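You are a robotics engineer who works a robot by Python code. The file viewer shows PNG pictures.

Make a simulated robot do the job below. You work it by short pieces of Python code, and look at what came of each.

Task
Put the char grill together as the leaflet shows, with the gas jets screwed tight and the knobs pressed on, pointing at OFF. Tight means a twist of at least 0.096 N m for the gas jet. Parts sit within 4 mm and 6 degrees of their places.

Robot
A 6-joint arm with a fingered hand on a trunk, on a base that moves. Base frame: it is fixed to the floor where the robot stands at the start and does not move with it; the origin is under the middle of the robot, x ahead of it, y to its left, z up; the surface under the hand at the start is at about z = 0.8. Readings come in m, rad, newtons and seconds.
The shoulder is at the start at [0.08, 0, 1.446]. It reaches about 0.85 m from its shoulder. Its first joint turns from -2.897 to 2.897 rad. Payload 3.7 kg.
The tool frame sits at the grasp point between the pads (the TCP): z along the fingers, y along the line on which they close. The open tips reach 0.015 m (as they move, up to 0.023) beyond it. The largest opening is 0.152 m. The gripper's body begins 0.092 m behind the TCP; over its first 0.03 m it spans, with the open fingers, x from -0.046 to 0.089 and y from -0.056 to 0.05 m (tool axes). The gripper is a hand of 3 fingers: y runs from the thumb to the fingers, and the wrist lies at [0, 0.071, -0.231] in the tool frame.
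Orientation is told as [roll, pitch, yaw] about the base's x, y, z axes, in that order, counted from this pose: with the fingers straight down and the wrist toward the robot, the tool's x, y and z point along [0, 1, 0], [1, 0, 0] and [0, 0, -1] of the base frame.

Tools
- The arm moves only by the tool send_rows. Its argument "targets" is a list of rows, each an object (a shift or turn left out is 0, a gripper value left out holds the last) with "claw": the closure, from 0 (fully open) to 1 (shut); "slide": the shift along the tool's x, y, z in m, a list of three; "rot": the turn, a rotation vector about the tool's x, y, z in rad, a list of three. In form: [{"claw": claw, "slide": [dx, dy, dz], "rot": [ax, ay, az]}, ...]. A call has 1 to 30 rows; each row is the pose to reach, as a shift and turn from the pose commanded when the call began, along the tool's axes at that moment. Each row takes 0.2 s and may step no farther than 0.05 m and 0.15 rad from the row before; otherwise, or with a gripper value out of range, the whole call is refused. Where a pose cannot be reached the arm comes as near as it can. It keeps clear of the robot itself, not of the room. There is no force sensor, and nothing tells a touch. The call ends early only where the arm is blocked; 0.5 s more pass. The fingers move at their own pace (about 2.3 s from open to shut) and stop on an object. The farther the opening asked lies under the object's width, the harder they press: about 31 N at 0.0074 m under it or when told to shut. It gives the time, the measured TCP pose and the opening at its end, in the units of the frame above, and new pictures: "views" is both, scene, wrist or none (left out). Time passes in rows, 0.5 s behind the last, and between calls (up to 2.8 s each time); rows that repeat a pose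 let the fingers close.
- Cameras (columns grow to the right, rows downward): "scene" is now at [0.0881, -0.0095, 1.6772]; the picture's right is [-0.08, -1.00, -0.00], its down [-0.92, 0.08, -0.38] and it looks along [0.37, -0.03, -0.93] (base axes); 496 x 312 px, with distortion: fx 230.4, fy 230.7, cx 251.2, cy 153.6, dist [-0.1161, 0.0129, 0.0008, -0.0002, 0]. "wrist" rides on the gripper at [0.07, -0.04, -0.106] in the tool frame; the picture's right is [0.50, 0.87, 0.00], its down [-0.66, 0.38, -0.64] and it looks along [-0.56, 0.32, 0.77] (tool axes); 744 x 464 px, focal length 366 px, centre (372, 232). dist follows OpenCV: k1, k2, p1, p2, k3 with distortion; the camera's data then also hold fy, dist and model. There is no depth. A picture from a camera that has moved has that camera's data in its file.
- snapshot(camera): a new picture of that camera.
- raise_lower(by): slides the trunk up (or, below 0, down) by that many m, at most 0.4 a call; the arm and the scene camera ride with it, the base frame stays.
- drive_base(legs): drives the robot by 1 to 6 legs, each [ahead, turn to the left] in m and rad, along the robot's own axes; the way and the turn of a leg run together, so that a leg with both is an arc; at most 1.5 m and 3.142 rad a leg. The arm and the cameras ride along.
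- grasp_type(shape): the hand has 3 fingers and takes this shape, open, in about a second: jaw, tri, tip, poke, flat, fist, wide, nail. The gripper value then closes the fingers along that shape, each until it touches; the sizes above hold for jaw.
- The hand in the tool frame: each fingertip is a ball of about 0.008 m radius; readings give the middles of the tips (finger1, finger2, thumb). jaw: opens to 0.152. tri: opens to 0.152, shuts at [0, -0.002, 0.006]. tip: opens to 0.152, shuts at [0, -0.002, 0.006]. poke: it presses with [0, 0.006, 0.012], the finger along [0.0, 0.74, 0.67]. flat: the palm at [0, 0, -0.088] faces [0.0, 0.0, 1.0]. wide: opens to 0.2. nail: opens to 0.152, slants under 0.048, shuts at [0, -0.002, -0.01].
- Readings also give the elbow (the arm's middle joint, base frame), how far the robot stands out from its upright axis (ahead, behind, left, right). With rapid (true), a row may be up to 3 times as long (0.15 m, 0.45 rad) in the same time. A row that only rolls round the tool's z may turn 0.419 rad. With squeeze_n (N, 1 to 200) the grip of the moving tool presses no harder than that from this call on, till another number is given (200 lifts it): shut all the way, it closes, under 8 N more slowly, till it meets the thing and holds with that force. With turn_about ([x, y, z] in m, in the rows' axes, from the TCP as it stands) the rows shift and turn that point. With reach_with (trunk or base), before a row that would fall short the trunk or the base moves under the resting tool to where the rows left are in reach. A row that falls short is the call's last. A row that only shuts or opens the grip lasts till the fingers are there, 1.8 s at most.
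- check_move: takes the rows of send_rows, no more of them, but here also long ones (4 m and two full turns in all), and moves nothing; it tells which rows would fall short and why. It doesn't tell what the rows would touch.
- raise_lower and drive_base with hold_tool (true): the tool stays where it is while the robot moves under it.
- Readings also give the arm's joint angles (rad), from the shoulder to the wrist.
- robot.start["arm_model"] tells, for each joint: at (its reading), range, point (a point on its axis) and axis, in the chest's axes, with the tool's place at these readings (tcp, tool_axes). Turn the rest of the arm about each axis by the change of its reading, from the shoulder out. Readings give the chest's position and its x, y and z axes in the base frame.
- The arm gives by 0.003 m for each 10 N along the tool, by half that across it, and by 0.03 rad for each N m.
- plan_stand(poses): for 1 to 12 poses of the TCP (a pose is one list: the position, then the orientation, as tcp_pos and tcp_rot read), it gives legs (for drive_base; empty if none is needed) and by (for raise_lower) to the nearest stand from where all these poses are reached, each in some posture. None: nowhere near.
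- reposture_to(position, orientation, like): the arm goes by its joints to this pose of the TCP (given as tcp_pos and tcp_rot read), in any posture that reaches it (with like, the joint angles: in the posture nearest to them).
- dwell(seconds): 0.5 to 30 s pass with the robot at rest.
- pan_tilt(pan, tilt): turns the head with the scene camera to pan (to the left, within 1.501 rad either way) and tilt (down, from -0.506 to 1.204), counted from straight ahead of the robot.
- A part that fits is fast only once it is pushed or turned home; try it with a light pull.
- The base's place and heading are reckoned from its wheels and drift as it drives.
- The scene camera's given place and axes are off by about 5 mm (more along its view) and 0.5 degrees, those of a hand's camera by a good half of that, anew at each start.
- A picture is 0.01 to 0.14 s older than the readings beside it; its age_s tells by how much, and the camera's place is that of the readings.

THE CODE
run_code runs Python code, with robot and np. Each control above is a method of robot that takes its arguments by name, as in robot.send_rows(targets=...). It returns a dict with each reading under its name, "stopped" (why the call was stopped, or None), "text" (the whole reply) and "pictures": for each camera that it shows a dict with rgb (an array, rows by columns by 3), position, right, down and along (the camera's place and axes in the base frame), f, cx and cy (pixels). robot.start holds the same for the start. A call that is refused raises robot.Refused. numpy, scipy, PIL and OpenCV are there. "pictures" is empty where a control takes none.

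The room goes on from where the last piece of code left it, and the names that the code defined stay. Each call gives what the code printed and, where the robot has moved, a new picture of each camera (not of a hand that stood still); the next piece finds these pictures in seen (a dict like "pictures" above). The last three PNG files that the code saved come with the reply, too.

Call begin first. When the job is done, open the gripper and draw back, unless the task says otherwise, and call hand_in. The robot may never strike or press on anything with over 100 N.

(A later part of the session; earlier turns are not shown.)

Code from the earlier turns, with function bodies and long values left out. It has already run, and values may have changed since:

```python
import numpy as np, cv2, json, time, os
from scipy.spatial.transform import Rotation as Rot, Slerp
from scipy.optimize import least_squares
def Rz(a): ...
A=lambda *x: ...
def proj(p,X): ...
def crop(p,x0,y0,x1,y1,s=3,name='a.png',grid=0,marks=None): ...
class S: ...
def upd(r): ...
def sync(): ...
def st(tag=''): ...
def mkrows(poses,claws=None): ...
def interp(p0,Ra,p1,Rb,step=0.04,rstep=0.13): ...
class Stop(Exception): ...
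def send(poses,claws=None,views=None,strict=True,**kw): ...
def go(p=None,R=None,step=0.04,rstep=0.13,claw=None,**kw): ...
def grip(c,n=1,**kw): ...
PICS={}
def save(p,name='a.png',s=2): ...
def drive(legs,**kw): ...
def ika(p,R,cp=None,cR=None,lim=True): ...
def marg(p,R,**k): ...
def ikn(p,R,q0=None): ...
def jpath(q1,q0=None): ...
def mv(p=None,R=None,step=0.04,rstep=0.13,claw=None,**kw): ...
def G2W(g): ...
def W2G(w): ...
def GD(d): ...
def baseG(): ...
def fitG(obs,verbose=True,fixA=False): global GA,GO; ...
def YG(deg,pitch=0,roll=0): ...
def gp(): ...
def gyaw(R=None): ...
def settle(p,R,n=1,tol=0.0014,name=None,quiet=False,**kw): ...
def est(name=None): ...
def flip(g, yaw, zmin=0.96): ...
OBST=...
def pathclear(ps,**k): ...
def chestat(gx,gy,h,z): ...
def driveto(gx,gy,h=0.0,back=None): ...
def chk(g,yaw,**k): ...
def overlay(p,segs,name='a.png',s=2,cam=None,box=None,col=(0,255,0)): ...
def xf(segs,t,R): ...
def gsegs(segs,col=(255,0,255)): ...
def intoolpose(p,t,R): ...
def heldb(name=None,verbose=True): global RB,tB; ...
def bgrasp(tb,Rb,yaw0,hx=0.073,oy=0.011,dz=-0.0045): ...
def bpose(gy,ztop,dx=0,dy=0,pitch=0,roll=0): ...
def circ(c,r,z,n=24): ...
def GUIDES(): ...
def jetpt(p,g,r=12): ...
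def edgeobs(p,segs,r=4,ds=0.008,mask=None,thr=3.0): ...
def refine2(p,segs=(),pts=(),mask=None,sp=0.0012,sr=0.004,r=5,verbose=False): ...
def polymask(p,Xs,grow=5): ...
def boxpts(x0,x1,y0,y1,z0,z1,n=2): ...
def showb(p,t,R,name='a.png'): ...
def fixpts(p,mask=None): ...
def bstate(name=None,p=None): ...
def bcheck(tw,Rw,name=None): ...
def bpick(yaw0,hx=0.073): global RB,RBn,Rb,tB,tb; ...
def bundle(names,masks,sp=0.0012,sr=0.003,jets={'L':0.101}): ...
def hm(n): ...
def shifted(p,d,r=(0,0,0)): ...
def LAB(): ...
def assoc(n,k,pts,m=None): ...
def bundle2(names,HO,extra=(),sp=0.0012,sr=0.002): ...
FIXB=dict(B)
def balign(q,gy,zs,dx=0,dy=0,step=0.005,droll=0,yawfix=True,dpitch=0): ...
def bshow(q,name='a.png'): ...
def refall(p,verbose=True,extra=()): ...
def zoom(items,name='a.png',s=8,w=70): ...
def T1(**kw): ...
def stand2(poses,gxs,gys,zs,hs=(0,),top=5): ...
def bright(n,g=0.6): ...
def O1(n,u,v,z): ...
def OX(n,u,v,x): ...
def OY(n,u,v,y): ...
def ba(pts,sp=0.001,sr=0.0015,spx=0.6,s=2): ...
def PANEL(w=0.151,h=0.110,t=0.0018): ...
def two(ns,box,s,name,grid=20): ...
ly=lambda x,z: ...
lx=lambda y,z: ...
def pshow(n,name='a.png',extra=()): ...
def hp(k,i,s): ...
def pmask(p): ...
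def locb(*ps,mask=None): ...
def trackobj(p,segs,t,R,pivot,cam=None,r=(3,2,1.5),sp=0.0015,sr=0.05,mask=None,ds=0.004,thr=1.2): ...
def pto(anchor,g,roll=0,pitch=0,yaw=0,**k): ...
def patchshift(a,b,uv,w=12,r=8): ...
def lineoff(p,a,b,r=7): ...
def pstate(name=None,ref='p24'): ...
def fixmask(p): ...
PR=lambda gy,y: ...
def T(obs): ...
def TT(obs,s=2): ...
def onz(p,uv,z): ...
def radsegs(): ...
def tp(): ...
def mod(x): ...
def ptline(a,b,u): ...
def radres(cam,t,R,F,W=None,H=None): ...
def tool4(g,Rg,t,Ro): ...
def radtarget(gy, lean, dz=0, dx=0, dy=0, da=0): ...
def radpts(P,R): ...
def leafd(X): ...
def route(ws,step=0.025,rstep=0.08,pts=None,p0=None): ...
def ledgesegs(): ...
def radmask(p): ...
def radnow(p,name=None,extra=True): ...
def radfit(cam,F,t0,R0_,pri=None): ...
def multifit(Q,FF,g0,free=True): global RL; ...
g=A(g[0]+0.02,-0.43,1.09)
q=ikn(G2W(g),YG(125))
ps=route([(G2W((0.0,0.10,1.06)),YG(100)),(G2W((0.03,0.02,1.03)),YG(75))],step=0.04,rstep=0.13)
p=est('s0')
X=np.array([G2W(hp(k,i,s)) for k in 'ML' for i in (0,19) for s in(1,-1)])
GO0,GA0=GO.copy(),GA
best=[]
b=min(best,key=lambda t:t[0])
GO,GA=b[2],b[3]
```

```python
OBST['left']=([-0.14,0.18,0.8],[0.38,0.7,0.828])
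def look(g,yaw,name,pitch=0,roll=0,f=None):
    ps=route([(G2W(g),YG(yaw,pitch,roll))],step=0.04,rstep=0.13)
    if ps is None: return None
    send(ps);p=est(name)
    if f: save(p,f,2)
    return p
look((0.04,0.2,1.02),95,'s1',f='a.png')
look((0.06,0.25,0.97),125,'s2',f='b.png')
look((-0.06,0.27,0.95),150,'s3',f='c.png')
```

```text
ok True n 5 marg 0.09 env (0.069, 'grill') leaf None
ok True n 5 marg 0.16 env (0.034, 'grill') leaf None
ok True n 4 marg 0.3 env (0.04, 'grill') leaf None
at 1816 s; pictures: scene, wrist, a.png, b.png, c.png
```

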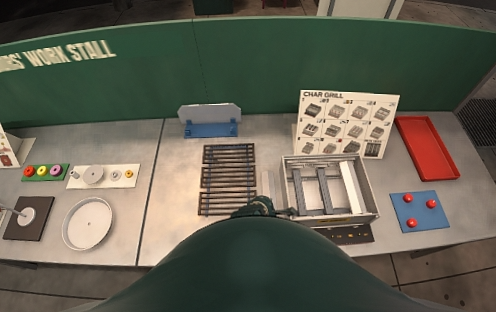

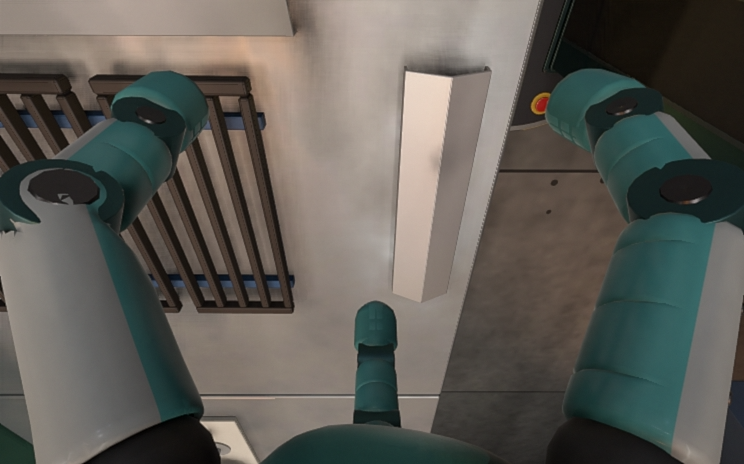

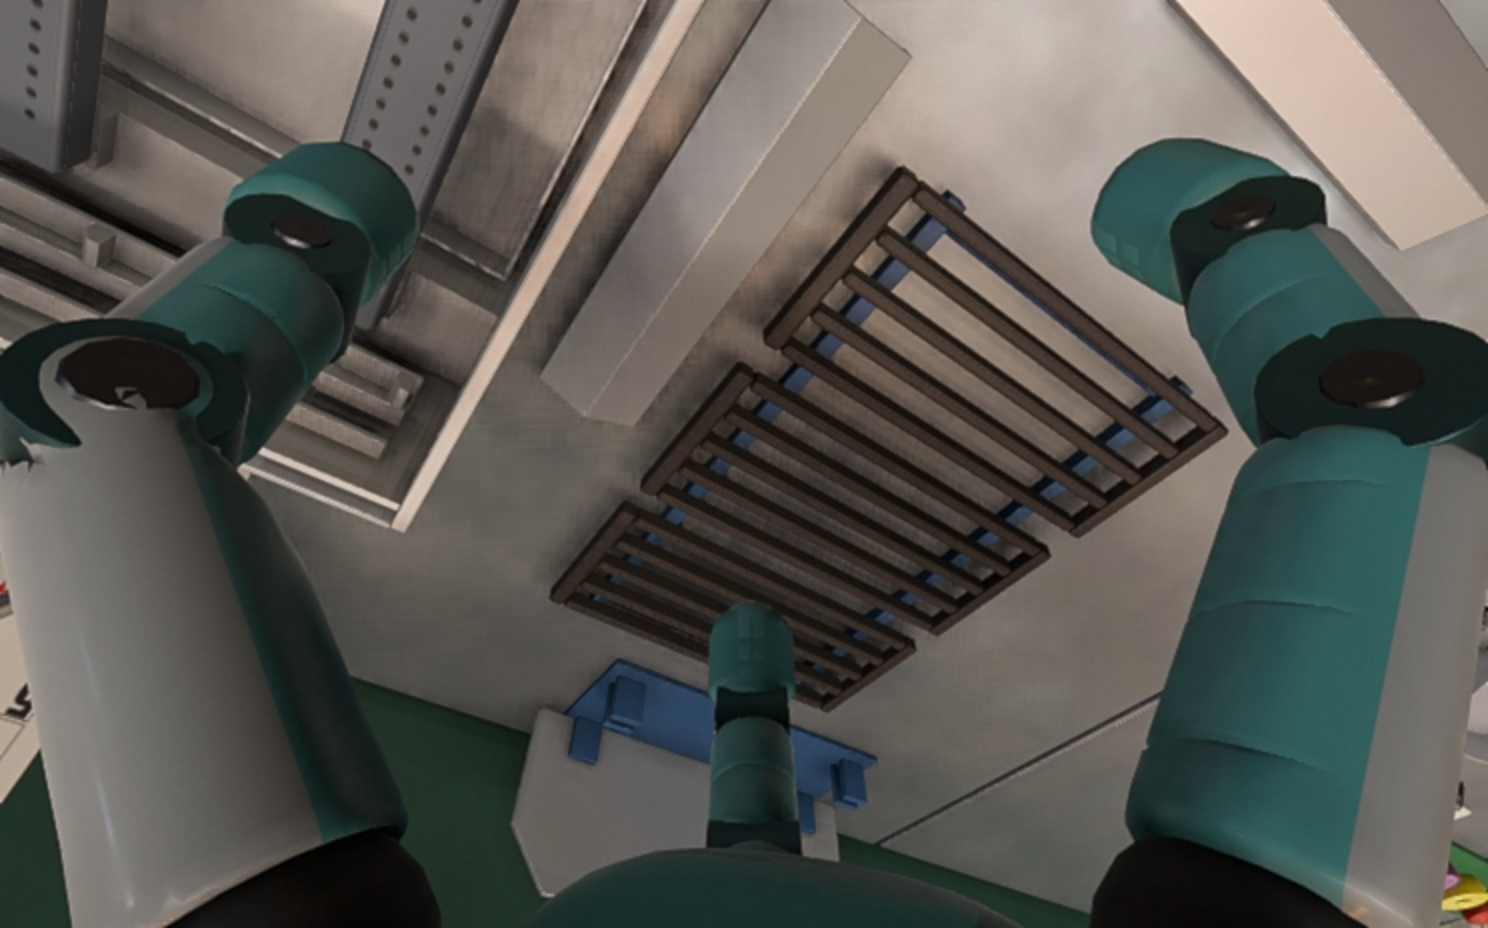

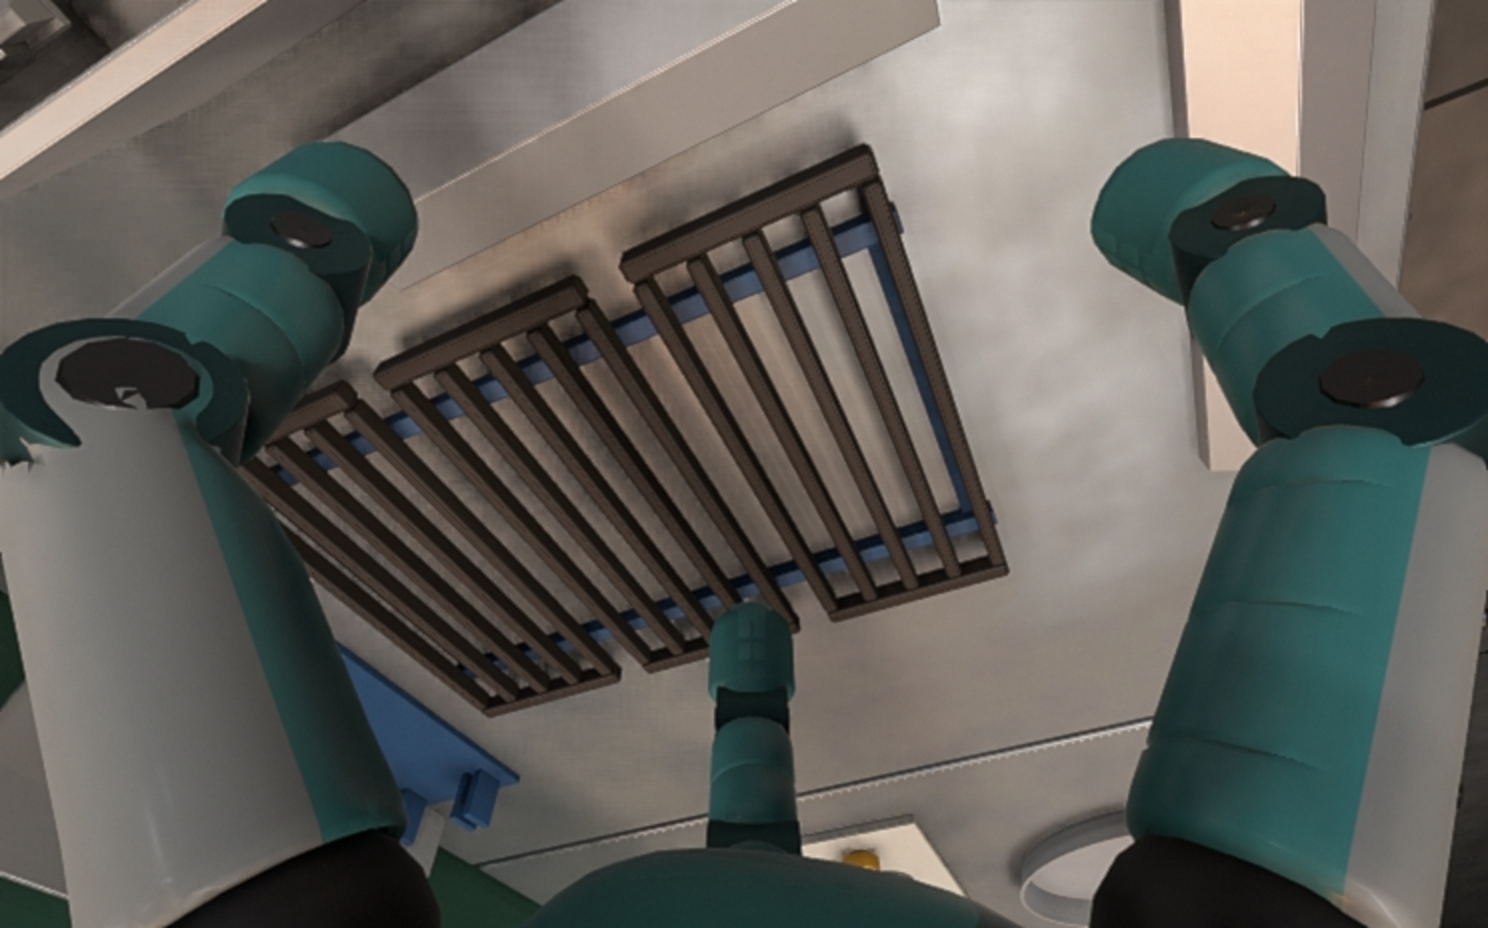

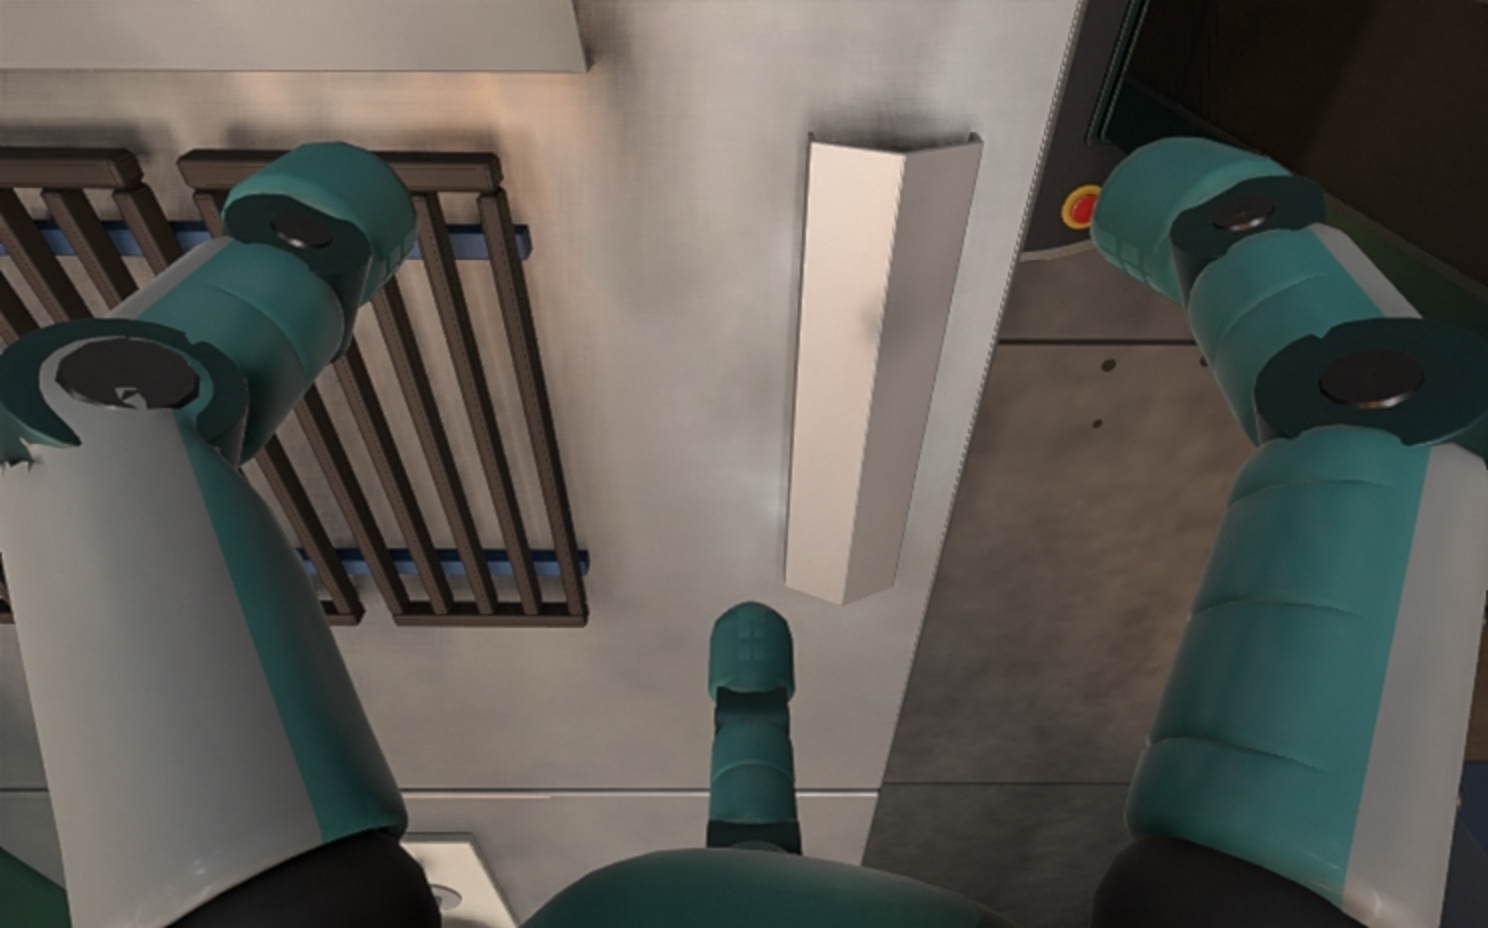

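```python
def flatfit(FF,x0,z=None,cams=None):
    def f(x):
        t=G2W((x[0],x[1],x[3] if z is None else z));R=Rz(GA+x[2])
        return np.r_[np.concatenate([radres((cams or PICS)[n],t,R,[(k,e,A(uv)/2-0.25) for k,e,uv in FF[n]]) for n in FF]),(x[3]-0.801)/0.003]
    s=least_squares(f,np.r_[x0,0.801],x_scale=0.001);x=s.x
    print('centre',(x[[0,1,3]]*1000).round(1),'ang',np.degrees(x[2]).round(2),'res',s.fun.round(1));return x
x2=flatfit({'s3':[('r',-1,(904,155)),('m',-1,(810,142)),('l',-1,(983,142)),('r',1,(843,605)),('m',1,(785,583)),('l',1,(895,583))],'s1':[('m',1,(1404,250))],'s2':[('m',1,(1211,470)),('m',0,(1180,0)),('r',0,(1302,0)),('l',0,(1376,0))]},(-0.105,0.369,np.pi/2))
x1=flatfit({'s1':[('l',-1,(911,55)),('r',-1,(861,19)),('l',1,(633,425)),('r',1,(585,415)),('m',1,(541,377))],'s2':[('l',-1,(941,24))],'s3':[('l',-1,(587,72)),('l',0,(0,69))]},(0.098,0.213,0))
print('grate1 corners',TT([('s1',(913,178)),('s2',(876,166)),('s3',(499,176))]),TT([('s1',(1226,431)),('s2',(1008,572)),('s3',(587,623))]),TT([('s1',(1079,535)),('s2',(834,620)),('s3',(396,624))]),TT([('s1',(769,345)),('s2',(628,280)),('s3',(187,187))]),sep='\n')
for n,uv in(('s1',(700,0)),('s1',(405,530)),('s2',(268,0)),('s2',(0,178))): print('wall top outer',onz(PICS[n],A(uv)/2,0.9345))
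```

```text
centre [-106.1  369.2  800.1] ang 90.08 res [ 0.1 -0.3  1.1 -0.2 -0.2 -0.2 -0.4  0.3  0.7  1.5 -1.   1.5 -0.4 -1.2  0.5 -0.1 -0.3  0.3  1.1 -0.3]
centre [ 98.7 213.4 800.3] ang -0.14 res [ 0.7  0.6  0.9 -2.   0.9  0.3  0.3  0.7  0.4  0.1 -0.6  1.1 -1.  -0.9  0.9 -0.2]
grate1 corners
(array([ 23. , 272.1, 815. ]), [array([ 1.8, -2.4]), array([-2. , -0.9]), array([-1.9,  2. ])])
(array([ 25.5, 502.7, 816.9]), [array([ 2. , -1.4]), array([-1.5, -0.9]), array([-1.2,  1.2])])
(array([121.5, 496.6, 821.7]), [array([-0.6, -0.2]), array([ 0.1, -0. ]), array([0.3, 0.5])])
(array([122.6, 271.8, 817.5]), [array([5.1, 2.6]), array([-1.9, -0.5]), array([-2. , -7.6])])
wall top outer [0.0045 0.1594 0.9345]
wall top outer [0.2093 0.1597 0.9345]
wall top outer [0.1087 0.16   0.9345]
wall top outer [0.1781 0.1597 0.9345]
at 1816 s; pictures: none, as the robot has not moved
```

```python
g2=A(x2[0],x2[1],0.8003);a2=np.degrees(x2[2]);yaw=90+a2
gt=g2+Rz(np.radians(a2))@A(0,0.011,0.0143);print(gt)
ps=route([(G2W(gt+A(0,0,0.08)),YG(yaw)),(G2W(gt+A(0,0,0.03)),YG(yaw)),(G2W(gt),YG(yaw))],step=0.04,rstep=0.13)
mv(G2W(gt+A(0,0,0.08)),YG(yaw));grip(0.36,squeeze_n=200)
p=settle(G2W(gt+A(0,0,0.03)),YG(yaw),name='s4')
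overlay(p,xf(radsegs(),G2W(g2),Rz(GA+np.radians(a2))),'a.png',2);print(S.q)
```

```text
[-0.1171  0.3692  0.8146]
ok True n 8 marg 0.31 env (-0.022, 'left') leaf None
settle 1 err mm [ 56.5 -96.  102.1] rot [-0.002  0.002 -0.51 ]
[-0.103 -0.389  0.     2.26  -0.372 -1.278 -2.573]
at 1819 s; pictures: scene, wrist, a.png
```

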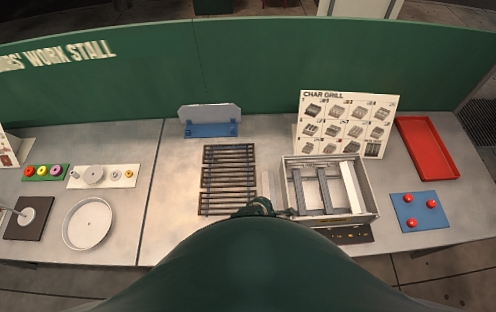

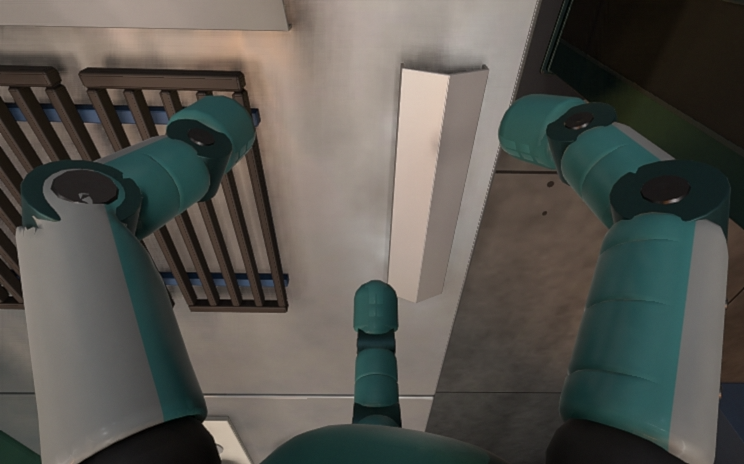

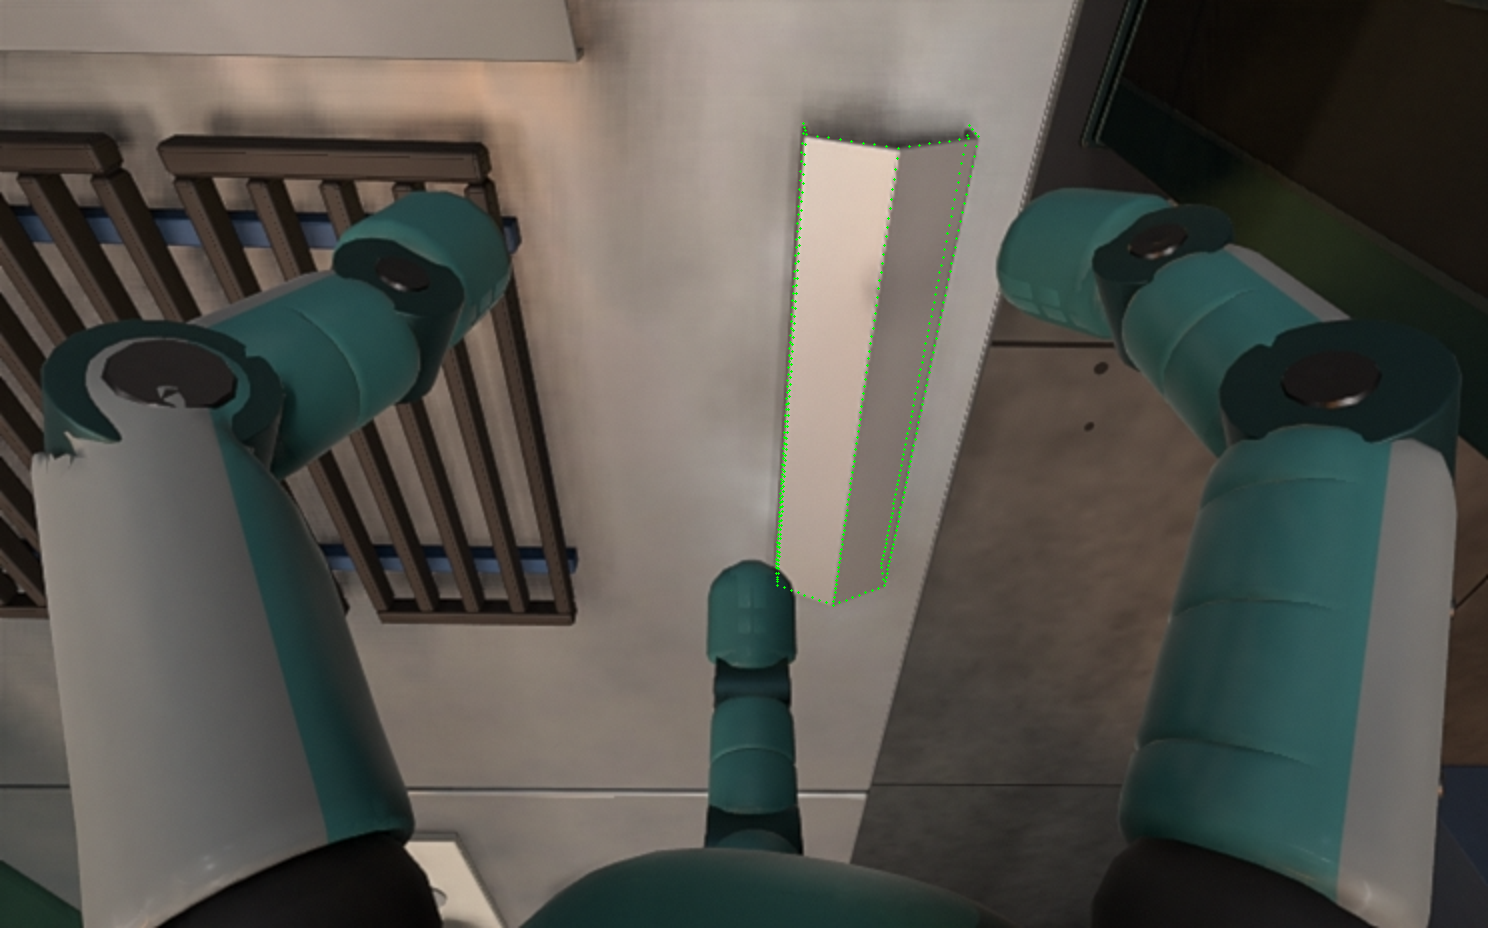

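```python
print(S.r['text'][:1500]);print({k:v for k,v in S.r.items() if k not in('text','pictures')})
sync()
print(chk(G2W(gt+A(0,0,0.03)),YG(yaw)))
```

```text
time: 1819.1
tcp_pos: [0.2243, 0.1317, 0.9468]
tcp_rot: [0.002, -0.001, 2.883]
width: 0.0975
shape: jaw
fingertips: [[0.0486, 0.0284, 0.006], [-0.0494, 0.0286, 0.0055], [0.0002, -0.0567, 0.0066]]
joint angles: [-0.103, -0.389, 0.0, 2.26, -0.372, -1.278, -2.573]
elbow: [-0.0934, 0.0692, 1.1347]
out of reach, approached as far as the arm can: row 1 (row 1: the arm would meet the robot's body; short by 0.029 m and 0.105 rad)
joints allow a turn about the tool's z of: [1.047, 0.0]
trunk travel left (down, up): [-0.823, 0.017]
robot x, y, heading: [-0.0745, 0.085, 0.21]
stands out: [0.385, 0.268, 0.304, 0.304]
chest position: [-0.0773, 0.0823, 1.4634]
chest axes: [[0.9779, 0.2089, 0.0], [-0.2089, 0.9779, 0.0], [0.0, 0.0, 1.0]]
head pan, tilt: [0.0, 1.002]
{'stopped': None, 'time': 1819.1, 'tcp_pos': [0.2243, 0.1317, 0.9468], 'tcp_rot': [0.002, -0.001, 2.883], 'width': 0.0975, 'shape': 'jaw', 'fingertips': [[0.0486, 0.0284, 0.006], [-0.0494, 0.0286, 0.0055], [0.0002, -0.0567, 0.0066]], 'joint angles': [-0.103, -0.389, 0.0, 2.26, -0.372, -1.278, -2.573], 'elbow': [-0.0934, 0.0692, 1.1347], 'out of reach, approached as far as the arm can': "row 1 (row 1: the arm would meet the robot's body; short by 0.029 m and 0.105 rad)", "joints allow a turn about the tool's z of": [1.047, 0.0], 'trunk travel left (down, up)': [-0.823, 0.017], 'robot x, y, heading': [-0.0745, 0.085, 0.21], 'stands out': [0.385, 0.268, 0.304, 0.304], 'chest position': [-0.0773, 0.0823, 1.4634], 'chest axes': [[0.9779, 0.2089, 0.0], [-0.2089, 0.9779, 0.0], [0.0, 0.0, 1.0]], 'head pan, tilt': [0.0, 1.002]}
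Traceback (most recent call last):
  File "code263", line 3, in <module>
    print(chk(G2W(gt+A(0,0,0.03)),YG(yaw)))
          ~~~^^^^^^^^^^^^^^^^^^^^^^^^^^^^^
  File "code116", line 3, in chk
    sols=ika(G2W(g),YG(yaw),**k)
                    ~~^^^^^
  File "code28", line 44, in YG
    def YG(deg,pitch=0,roll=0): return Rz(GA)@Ry(np.radians(pitch))@Rx(np.radians(roll))@Rz(np.radians(deg))@R0
                                                                                         ~~^^^^^^^^^^^^^^^^^
ValueError: setting an array element with a sequence. The requested array has an inhomogeneous shape after 1 dimensions. The detected shape was (3,) + inhomogeneous part.
at 1819 s; pictures: none, as the robot has not moved
```

```python
_send0=send
def send(poses,claws=None,views=None,strict=True,**kw):
    i=0;r=None
    while i<len(poses):
        n=min(30,len(poses)-i)
        for k in range(n):
            if np.linalg.norm(Rot.from_matrix(S.Rc.T@poses[i+k][1]).as_rotvec())>2.6: n=max(1,k);break
        ch=poses[i:i+n];cl=None if claws is None else claws[i:i+n]
        r=robot.send_rows(targets=mkrows(ch,cl),**kw);upd(r)
        bad=r.get('stopped') or next((v for k,v in r.items() if k.startswith('out of reach')),None)
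        if bad:
            print('STOPPED:',bad);S.pc,S.Rc=A(ch[-1][0]),ch[-1][1];st('stop');sync()
            if strict: raise Stop(bad)
            return r
        S.pc,S.Rc=A(ch[-1][0]),ch[-1][1];i+=n
    return r
def cm(ws,step=0.06,rstep=0.3):
    ps=[];a,Ra=S.pc,S.Rc
    for P,R in ws: ps+=interp(a,Ra,P,R,step,rstep);a,Ra=P,R
    return robot.check_move(targets=mkrows(ps[:30]))['text']
b=baseG()
for dx in(-0.04,-0.06,-0.08,-0.1):
    cp,cR=chestat(b[0]+dx,b[1],b[2],1.463)
    print(dx,[round(marg(G2W(g),YG(y,0,r),cp=cp,cR=cR),2) for g,y,r in[(gt,180,0),((0.078,0.113,0.903),90,9),((0.078,0.113,0.98),90,0),((0.078,0.014,0.903),90,0),((0.078,0.014,0.98),90,0),((0.098,0.227,0.8155),90,0)]],ika(G2W(gt+A(0,0,0.08)),YG(180),cp=cp,cR=cR)[0].round(2))
mv(G2W((-0.02,0.29,0.98)),YG(150))
drive([[-0.075,0]]);print(baseG(),gp())
print(cm([(G2W(gt+A(0,0,0.08)),YG(yaw)),(G2W(gt),YG(yaw))]))
```

```text
-0.04 [np.float64(0.55), np.float64(0.58), np.float64(0.36), np.float64(0.79), np.float64(0.54), np.float64(0.66)] [-0.51 -0.44  0.    2.09 -0.34 -1.03 -2.59]
-0.06 [np.float64(0.47), np.float64(0.61), np.float64(0.38), np.float64(0.82), np.float64(0.57), np.float64(0.32)] [-0.46 -0.39  0.    2.06 -0.3  -1.04 -2.66]
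-0.08 [np.float64(0.41), np.float64(0.65), np.float64(0.41), np.float64(0.67), np.float64(0.6), -9] [-0.41 -0.33  0.    2.02 -0.27 -1.04 -2.71]
-0.1 [np.float64(0.35), np.float64(0.71), np.float64(0.44), np.float64(0.32), np.float64(0.64), -9] [-0.38 -0.27  0.    1.98 -0.24 -1.05 -2.75]
base [-0.1536  0.0689  0.21  ] None
[-0.4424  0.306  -0.0409] [-99.2 293.5 981.1]
every row is in reach
fingertips at the last pose, as now bent (base frame): [[0.132, 0.157, 0.809], [0.108, 0.252, 0.809], [0.202, 0.226, 0.809]]
at 1822 s; pictures: scene, wrist
```

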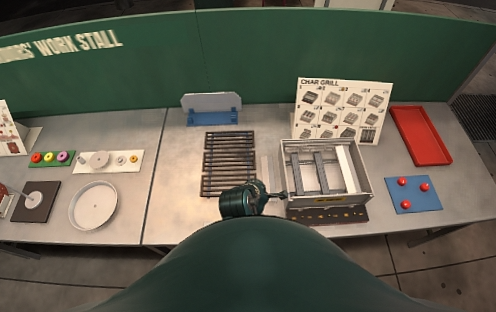

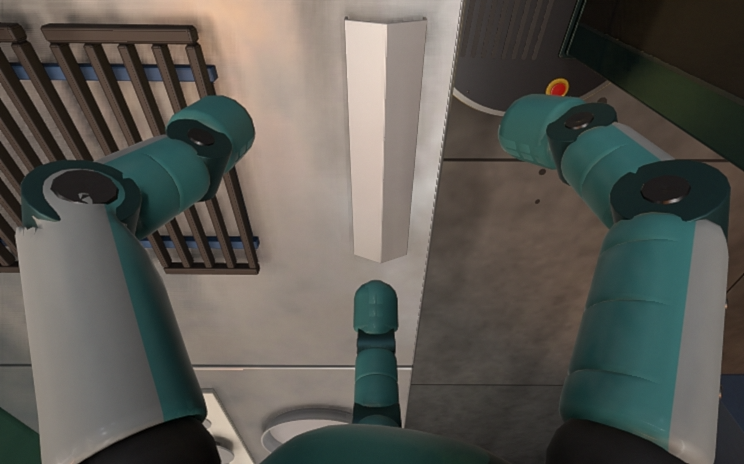

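```python
p=est('s5');overlay(p,xf(radsegs(),G2W(g2),Rz(GA+np.radians(a2))),'b.png',2)
look((-0.06,0.2,1.0),120,'s6')
p=look((0.04,0.06,0.995),90,'s7')
locb(p);locb(p);print(baseG())
overlay(p,gsegs(ledgesegs())+xf(radsegs(),G2W((0.0791,-0.1027,0.8901)),Rz(GA)),'c.png',2)
look((-0.06,0.25,0.99),130,'s8')
mv(G2W(gt+A(0,0,0.08)),YG(yaw))
p=settle(G2W(gt+A(0,0,0.03)),YG(yaw),name='s4')
overlay(p,xf(radsegs(),G2W(g2),Rz(GA+np.radians(a2))),'a.png',2);print(S.q)
```

```text
ok True n 5 marg 0.3 env (0.047, 'grill') leaf None
ok True n 5 marg 0.37 env (0.044, 'grill') leaf None
G shift mm [-0.91  1.18] deg -0.09 n 12 rms px 0.26
G shift mm [ 0. -0.] deg 0.0 n 12 rms px 0.26
[-0.442   0.304  -0.0394]
ok True n 6 marg 0.4 env (0.041, 'grill') leaf None
settle 0 err mm [ 0.2  0.5 -0.6] rot [ 0.001 -0.003  0.002]
[-0.424 -0.309  0.     1.813 -0.321 -0.867 -2.63 ]
at 1829 s; pictures: scene, wrist, b.png, c.png, a.png
```

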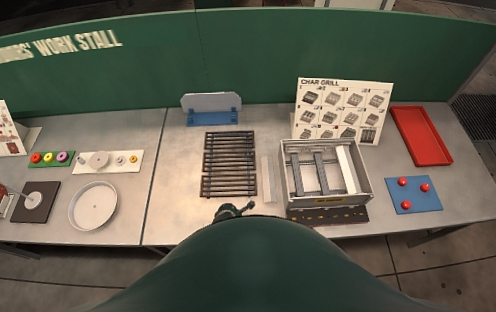

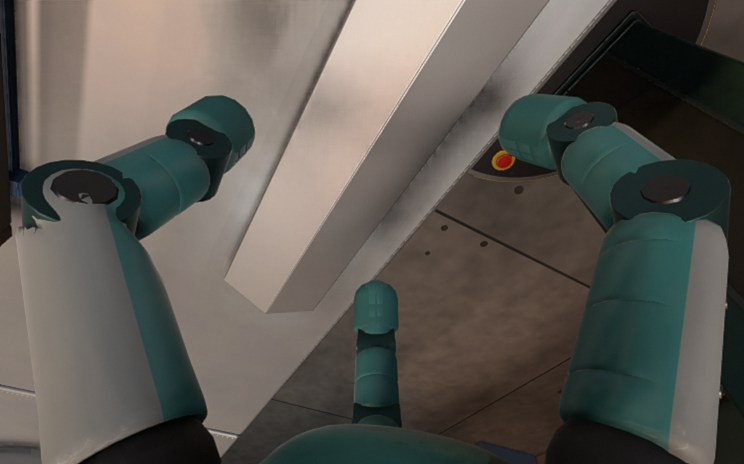

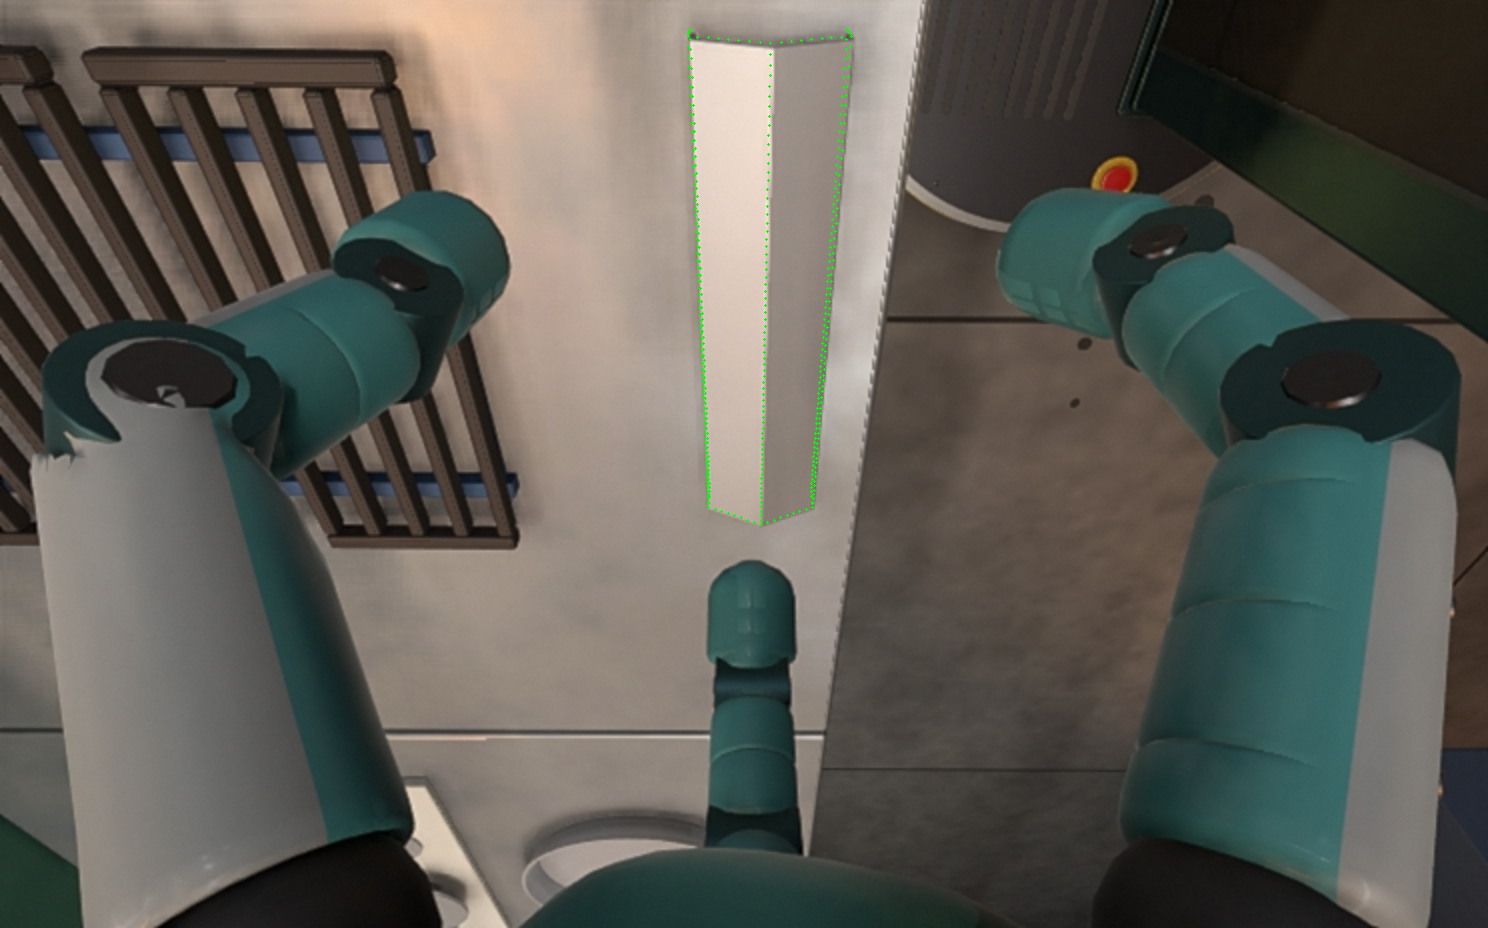

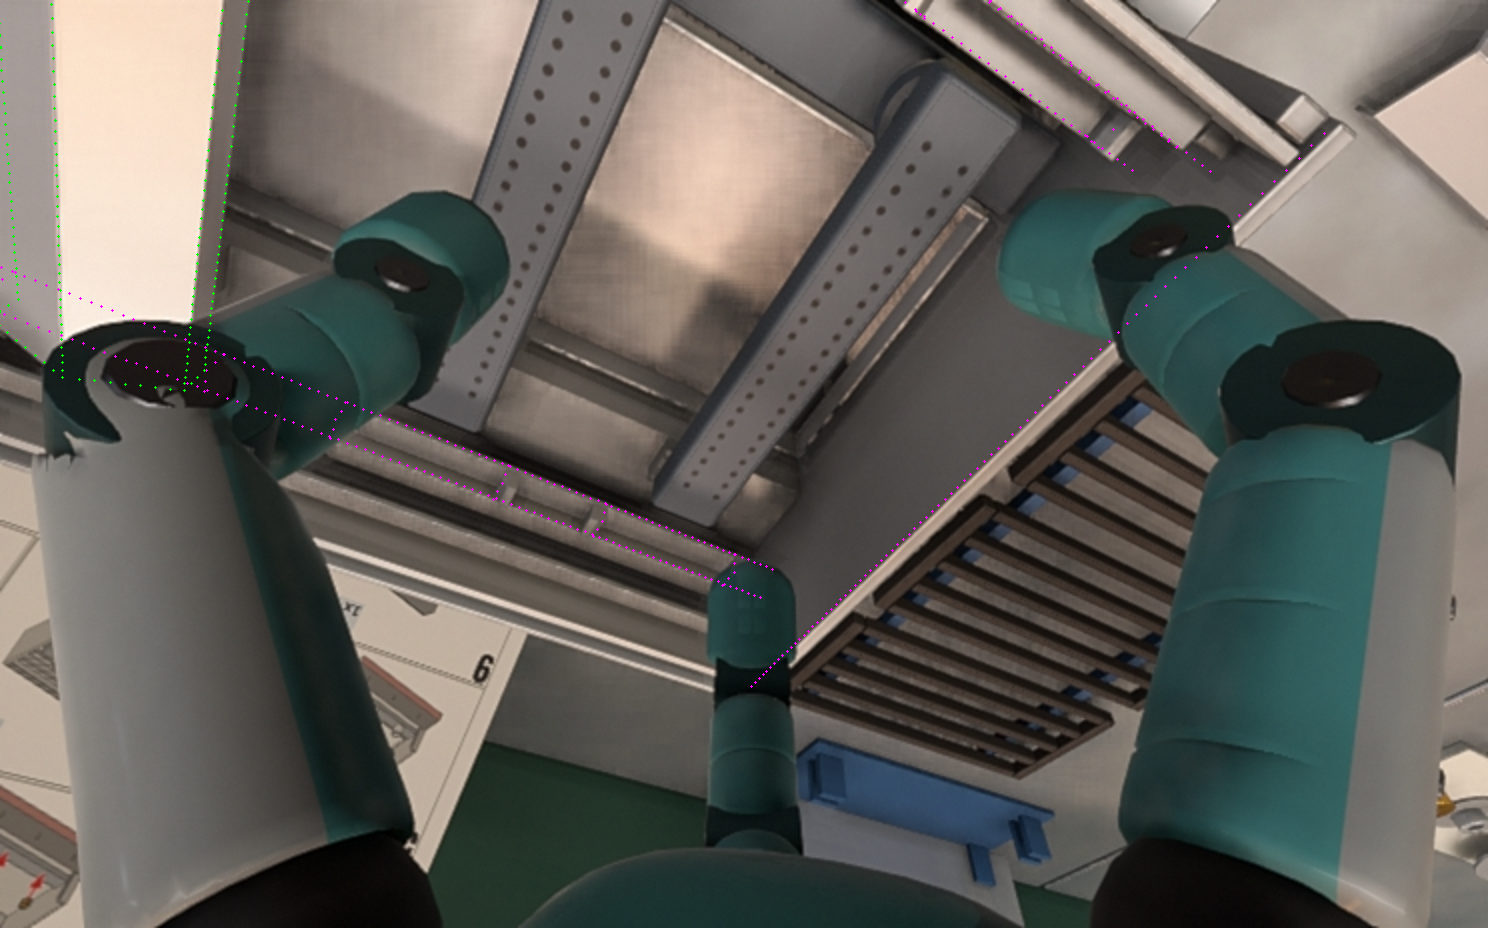

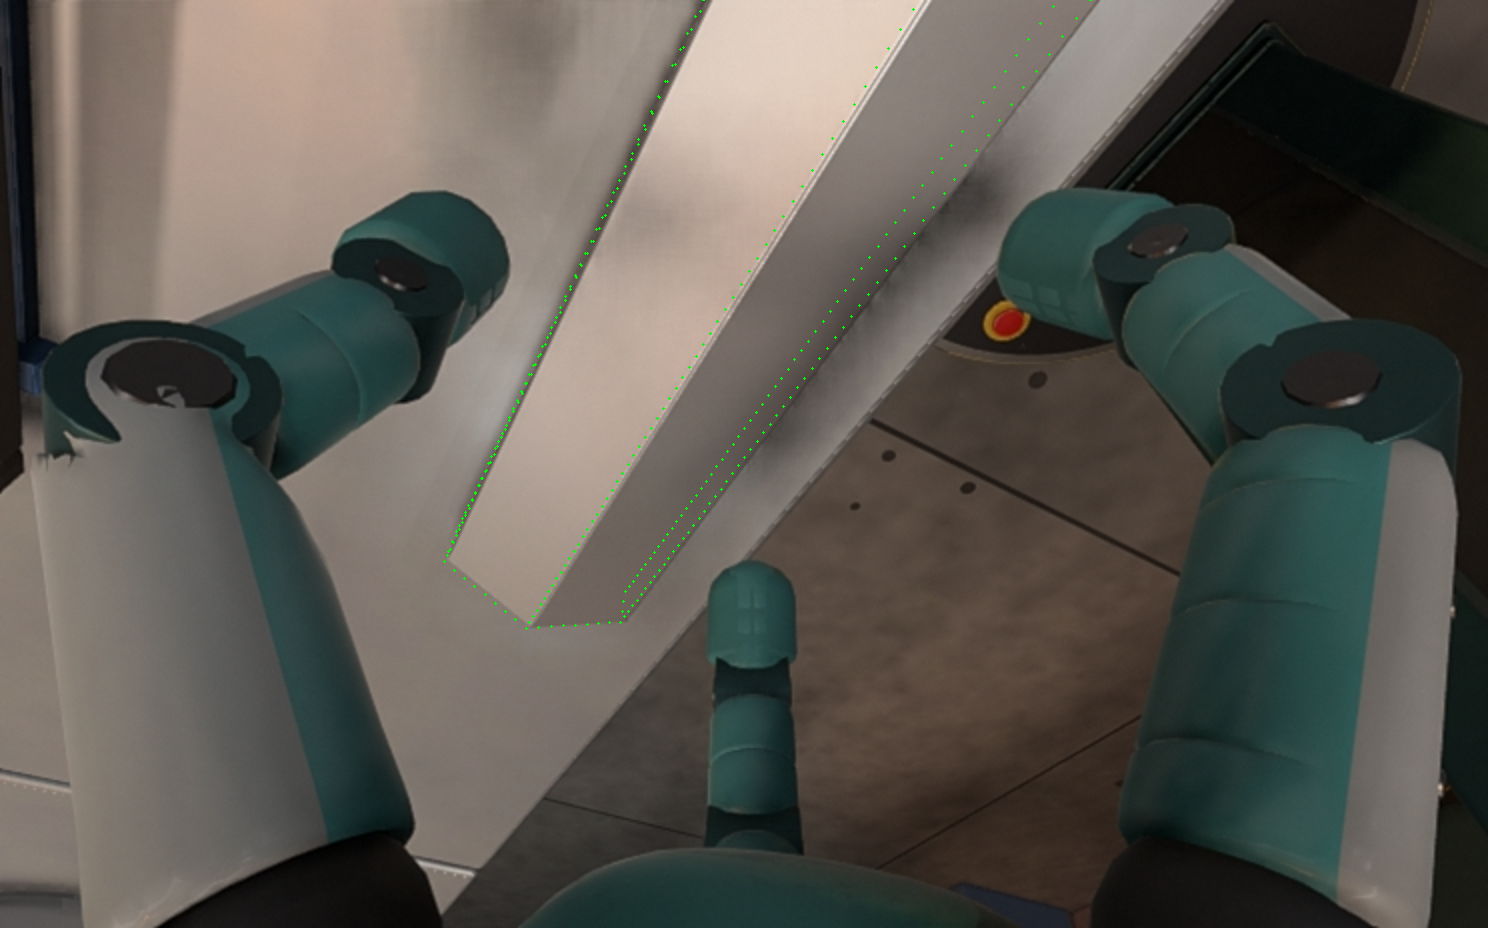

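```python
def radpick(name):
    grip(0.46,n=2);print(tp(),gp())
    grip(1.0,n=1,squeeze_n=10)
    upd(robot.dwell(seconds=3));print(tp(),gp())
    p0=est(name+'0')
    for i in range(3):
        go(S.pc+A(0,0,0.004),step=0.0015);p=est(name+str(i+1))
        print(tp(),gp(),[tuple(float(x) for x in patchshift(p0,p,uv)) for uv in [(245,352),(400,120),(460,20)]])
go(S.pc+GD((-0.0005,0,-0.024)),step=0.01)
go(S.pc+A(0,0,-0.005),step=0.003);print(W2G(S.pc),gp())
go(S.pc+A(0,0,-0.002),step=0.003);print(W2G(S.pc),gp())
radpick('s9_')
two(['s9_0','s9_3'],(100,0,644,400),1.8,'a.png')
```

```text
[-0.1176  0.3692  0.8156] [-117.2  369.6  815.9]
[-0.1176  0.3692  0.8136] [-116.3  368.7  815.6]
([[47.5, 27.2, 6.5], [-46.0, 27.0, 5.9], [-0.3, -50.4, 7.6]], 87.1) [-115.9  371.1  815.4]
([[31.0, 18.1, 5.0], [-30.2, 17.7, 5.2], [-0.6, -49.2, 5.5]], 69.8) [-116.9  369.1  814.4]
([[31.0, 18.1, 5.0], [-31.4, 18.1, 4.6], [-0.6, -49.2, 5.5]], 69.8) [-115.   370.1  817. ] [(0.0, -0.75, 1.0), (0.0, -1.0, 1.0), (-2.0, 2.0, 1.0)]
([[31.0, 18.1, 5.0], [-30.3, 18.0, 4.6], [-0.6, -49.2, 5.5]], 70.0) [-117.6  369.8  821. ] [(-0.25, -0.5, 0.99), (0.25, -1.25, 1.0), (0.0, -1.0, 1.0)]
([[31.0, 18.1, 5.0], [-30.3, 18.0, 4.6], [-0.6, -49.2, 5.5]], 70.2) [-116.7  368.7  825.7] [(0.0, -1.0, 1.0), (0.0, -1.0, 1.0), (0.0, -1.0, 1.0)]
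at 1841 s; pictures: scene, wrist, a.png
```

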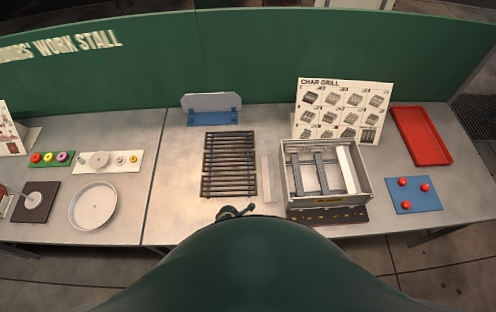

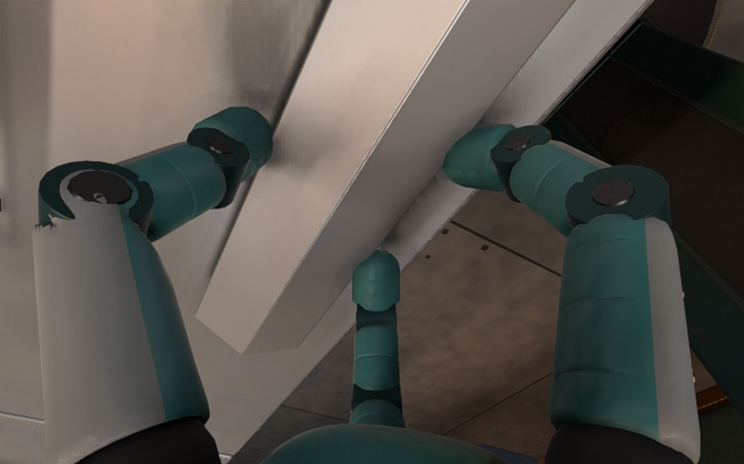

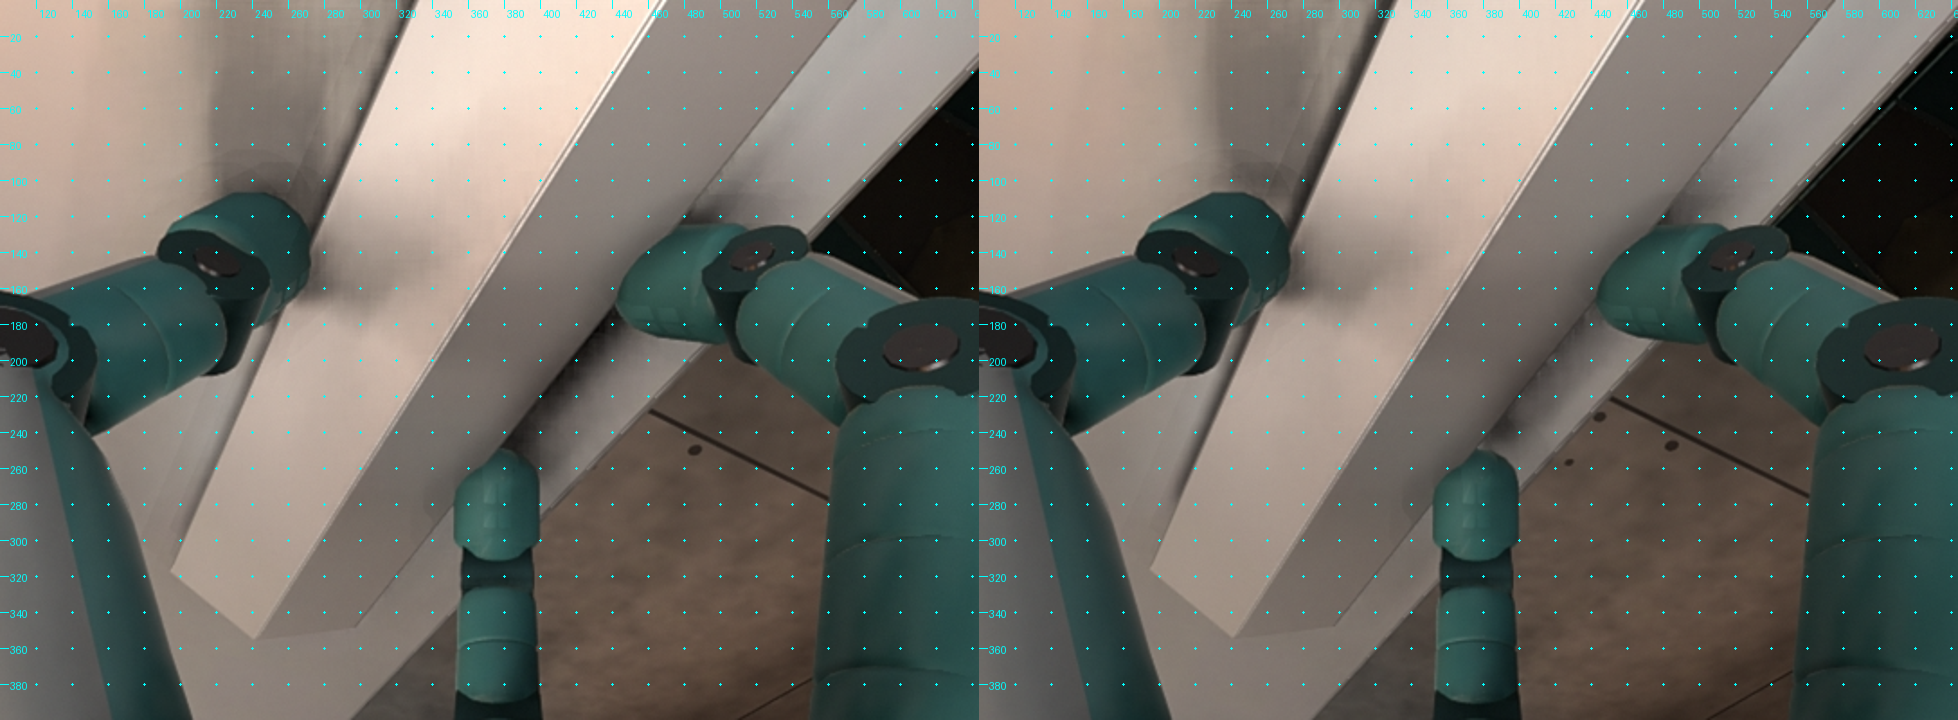

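```python
zoom([('s9_0',(241,355)),('s9_0',(195,317)),('s9_0',(297,348)),('s9_0',(468,0)),('s9_0',(331,0)),('s9_0',(576,0))],'a.png',s=8,w=40)
F=[('r',-1,(241,355)),('l',-1,(194.3,317)),('m',-1,(297.5,348.5)),('r',0,(468.5,0)),('l',0,(331,0)),('m',0,(576,0))]
def inhand(name,F,a0,g0,z=0.8000):
    p=PICS[name]
    s=least_squares(lambda x:radres(p,G2W((x[0],x[1],z)),Rz(GA+x[2]),F),[g0[0],g0[1],a0],x_scale=0.001);x=s.x
    t=p['tR'].T@(G2W((x[0],x[1],z))-p['tp']);Ro=p['tR'].T@Rz(GA+x[2])
    print(x,np.degrees(x[2]),s.fun.round(1),'t',t);return t,Ro
for z in(0.799,0.801,0.800): tt,tRo=inhand('s9_0',F,-np.pi/2,g2,z)
print(tRo)
tt0,tRo0=inhand('r14',[('r',-1,(242.7,360.3)),('l',-1,(195.8,322)),('m',-1,(299,352.6)),('r',0,(474.5,0)),('l',0,(339,0)),('m',0,(579,0))],0,(0.21,-0.42),0.8) if False else (None,None)
```

```text
[-0.101   0.368  -1.5689] -89.88998955052234 [ 0.1 -0.3  0.7  0.1 -1.6 -0.6 -0.5  2.4 -1.8] t [ 0.0019 -0.0157  0.0159]
[-0.1006  0.3649 -1.568 ] -89.83699105550836 [ 0.3  0.2  0.1 -0.1 -0.5 -0.3 -0.3  0.5 -0.1] t [ 0.0051 -0.0161  0.0139]
[-0.1008  0.3665 -1.5684] -89.86371227479464 [ 0.2 -0.   0.4 -0.  -1.  -0.5 -0.4  1.4 -1. ] t [ 0.0035 -0.0159  0.0149]
[[ 1.      0.0018  0.0001]
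 [ 0.0018 -1.     -0.0047]
 [ 0.0001  0.0047 -1.    ]]
at 1841 s; pictures: a.png
```

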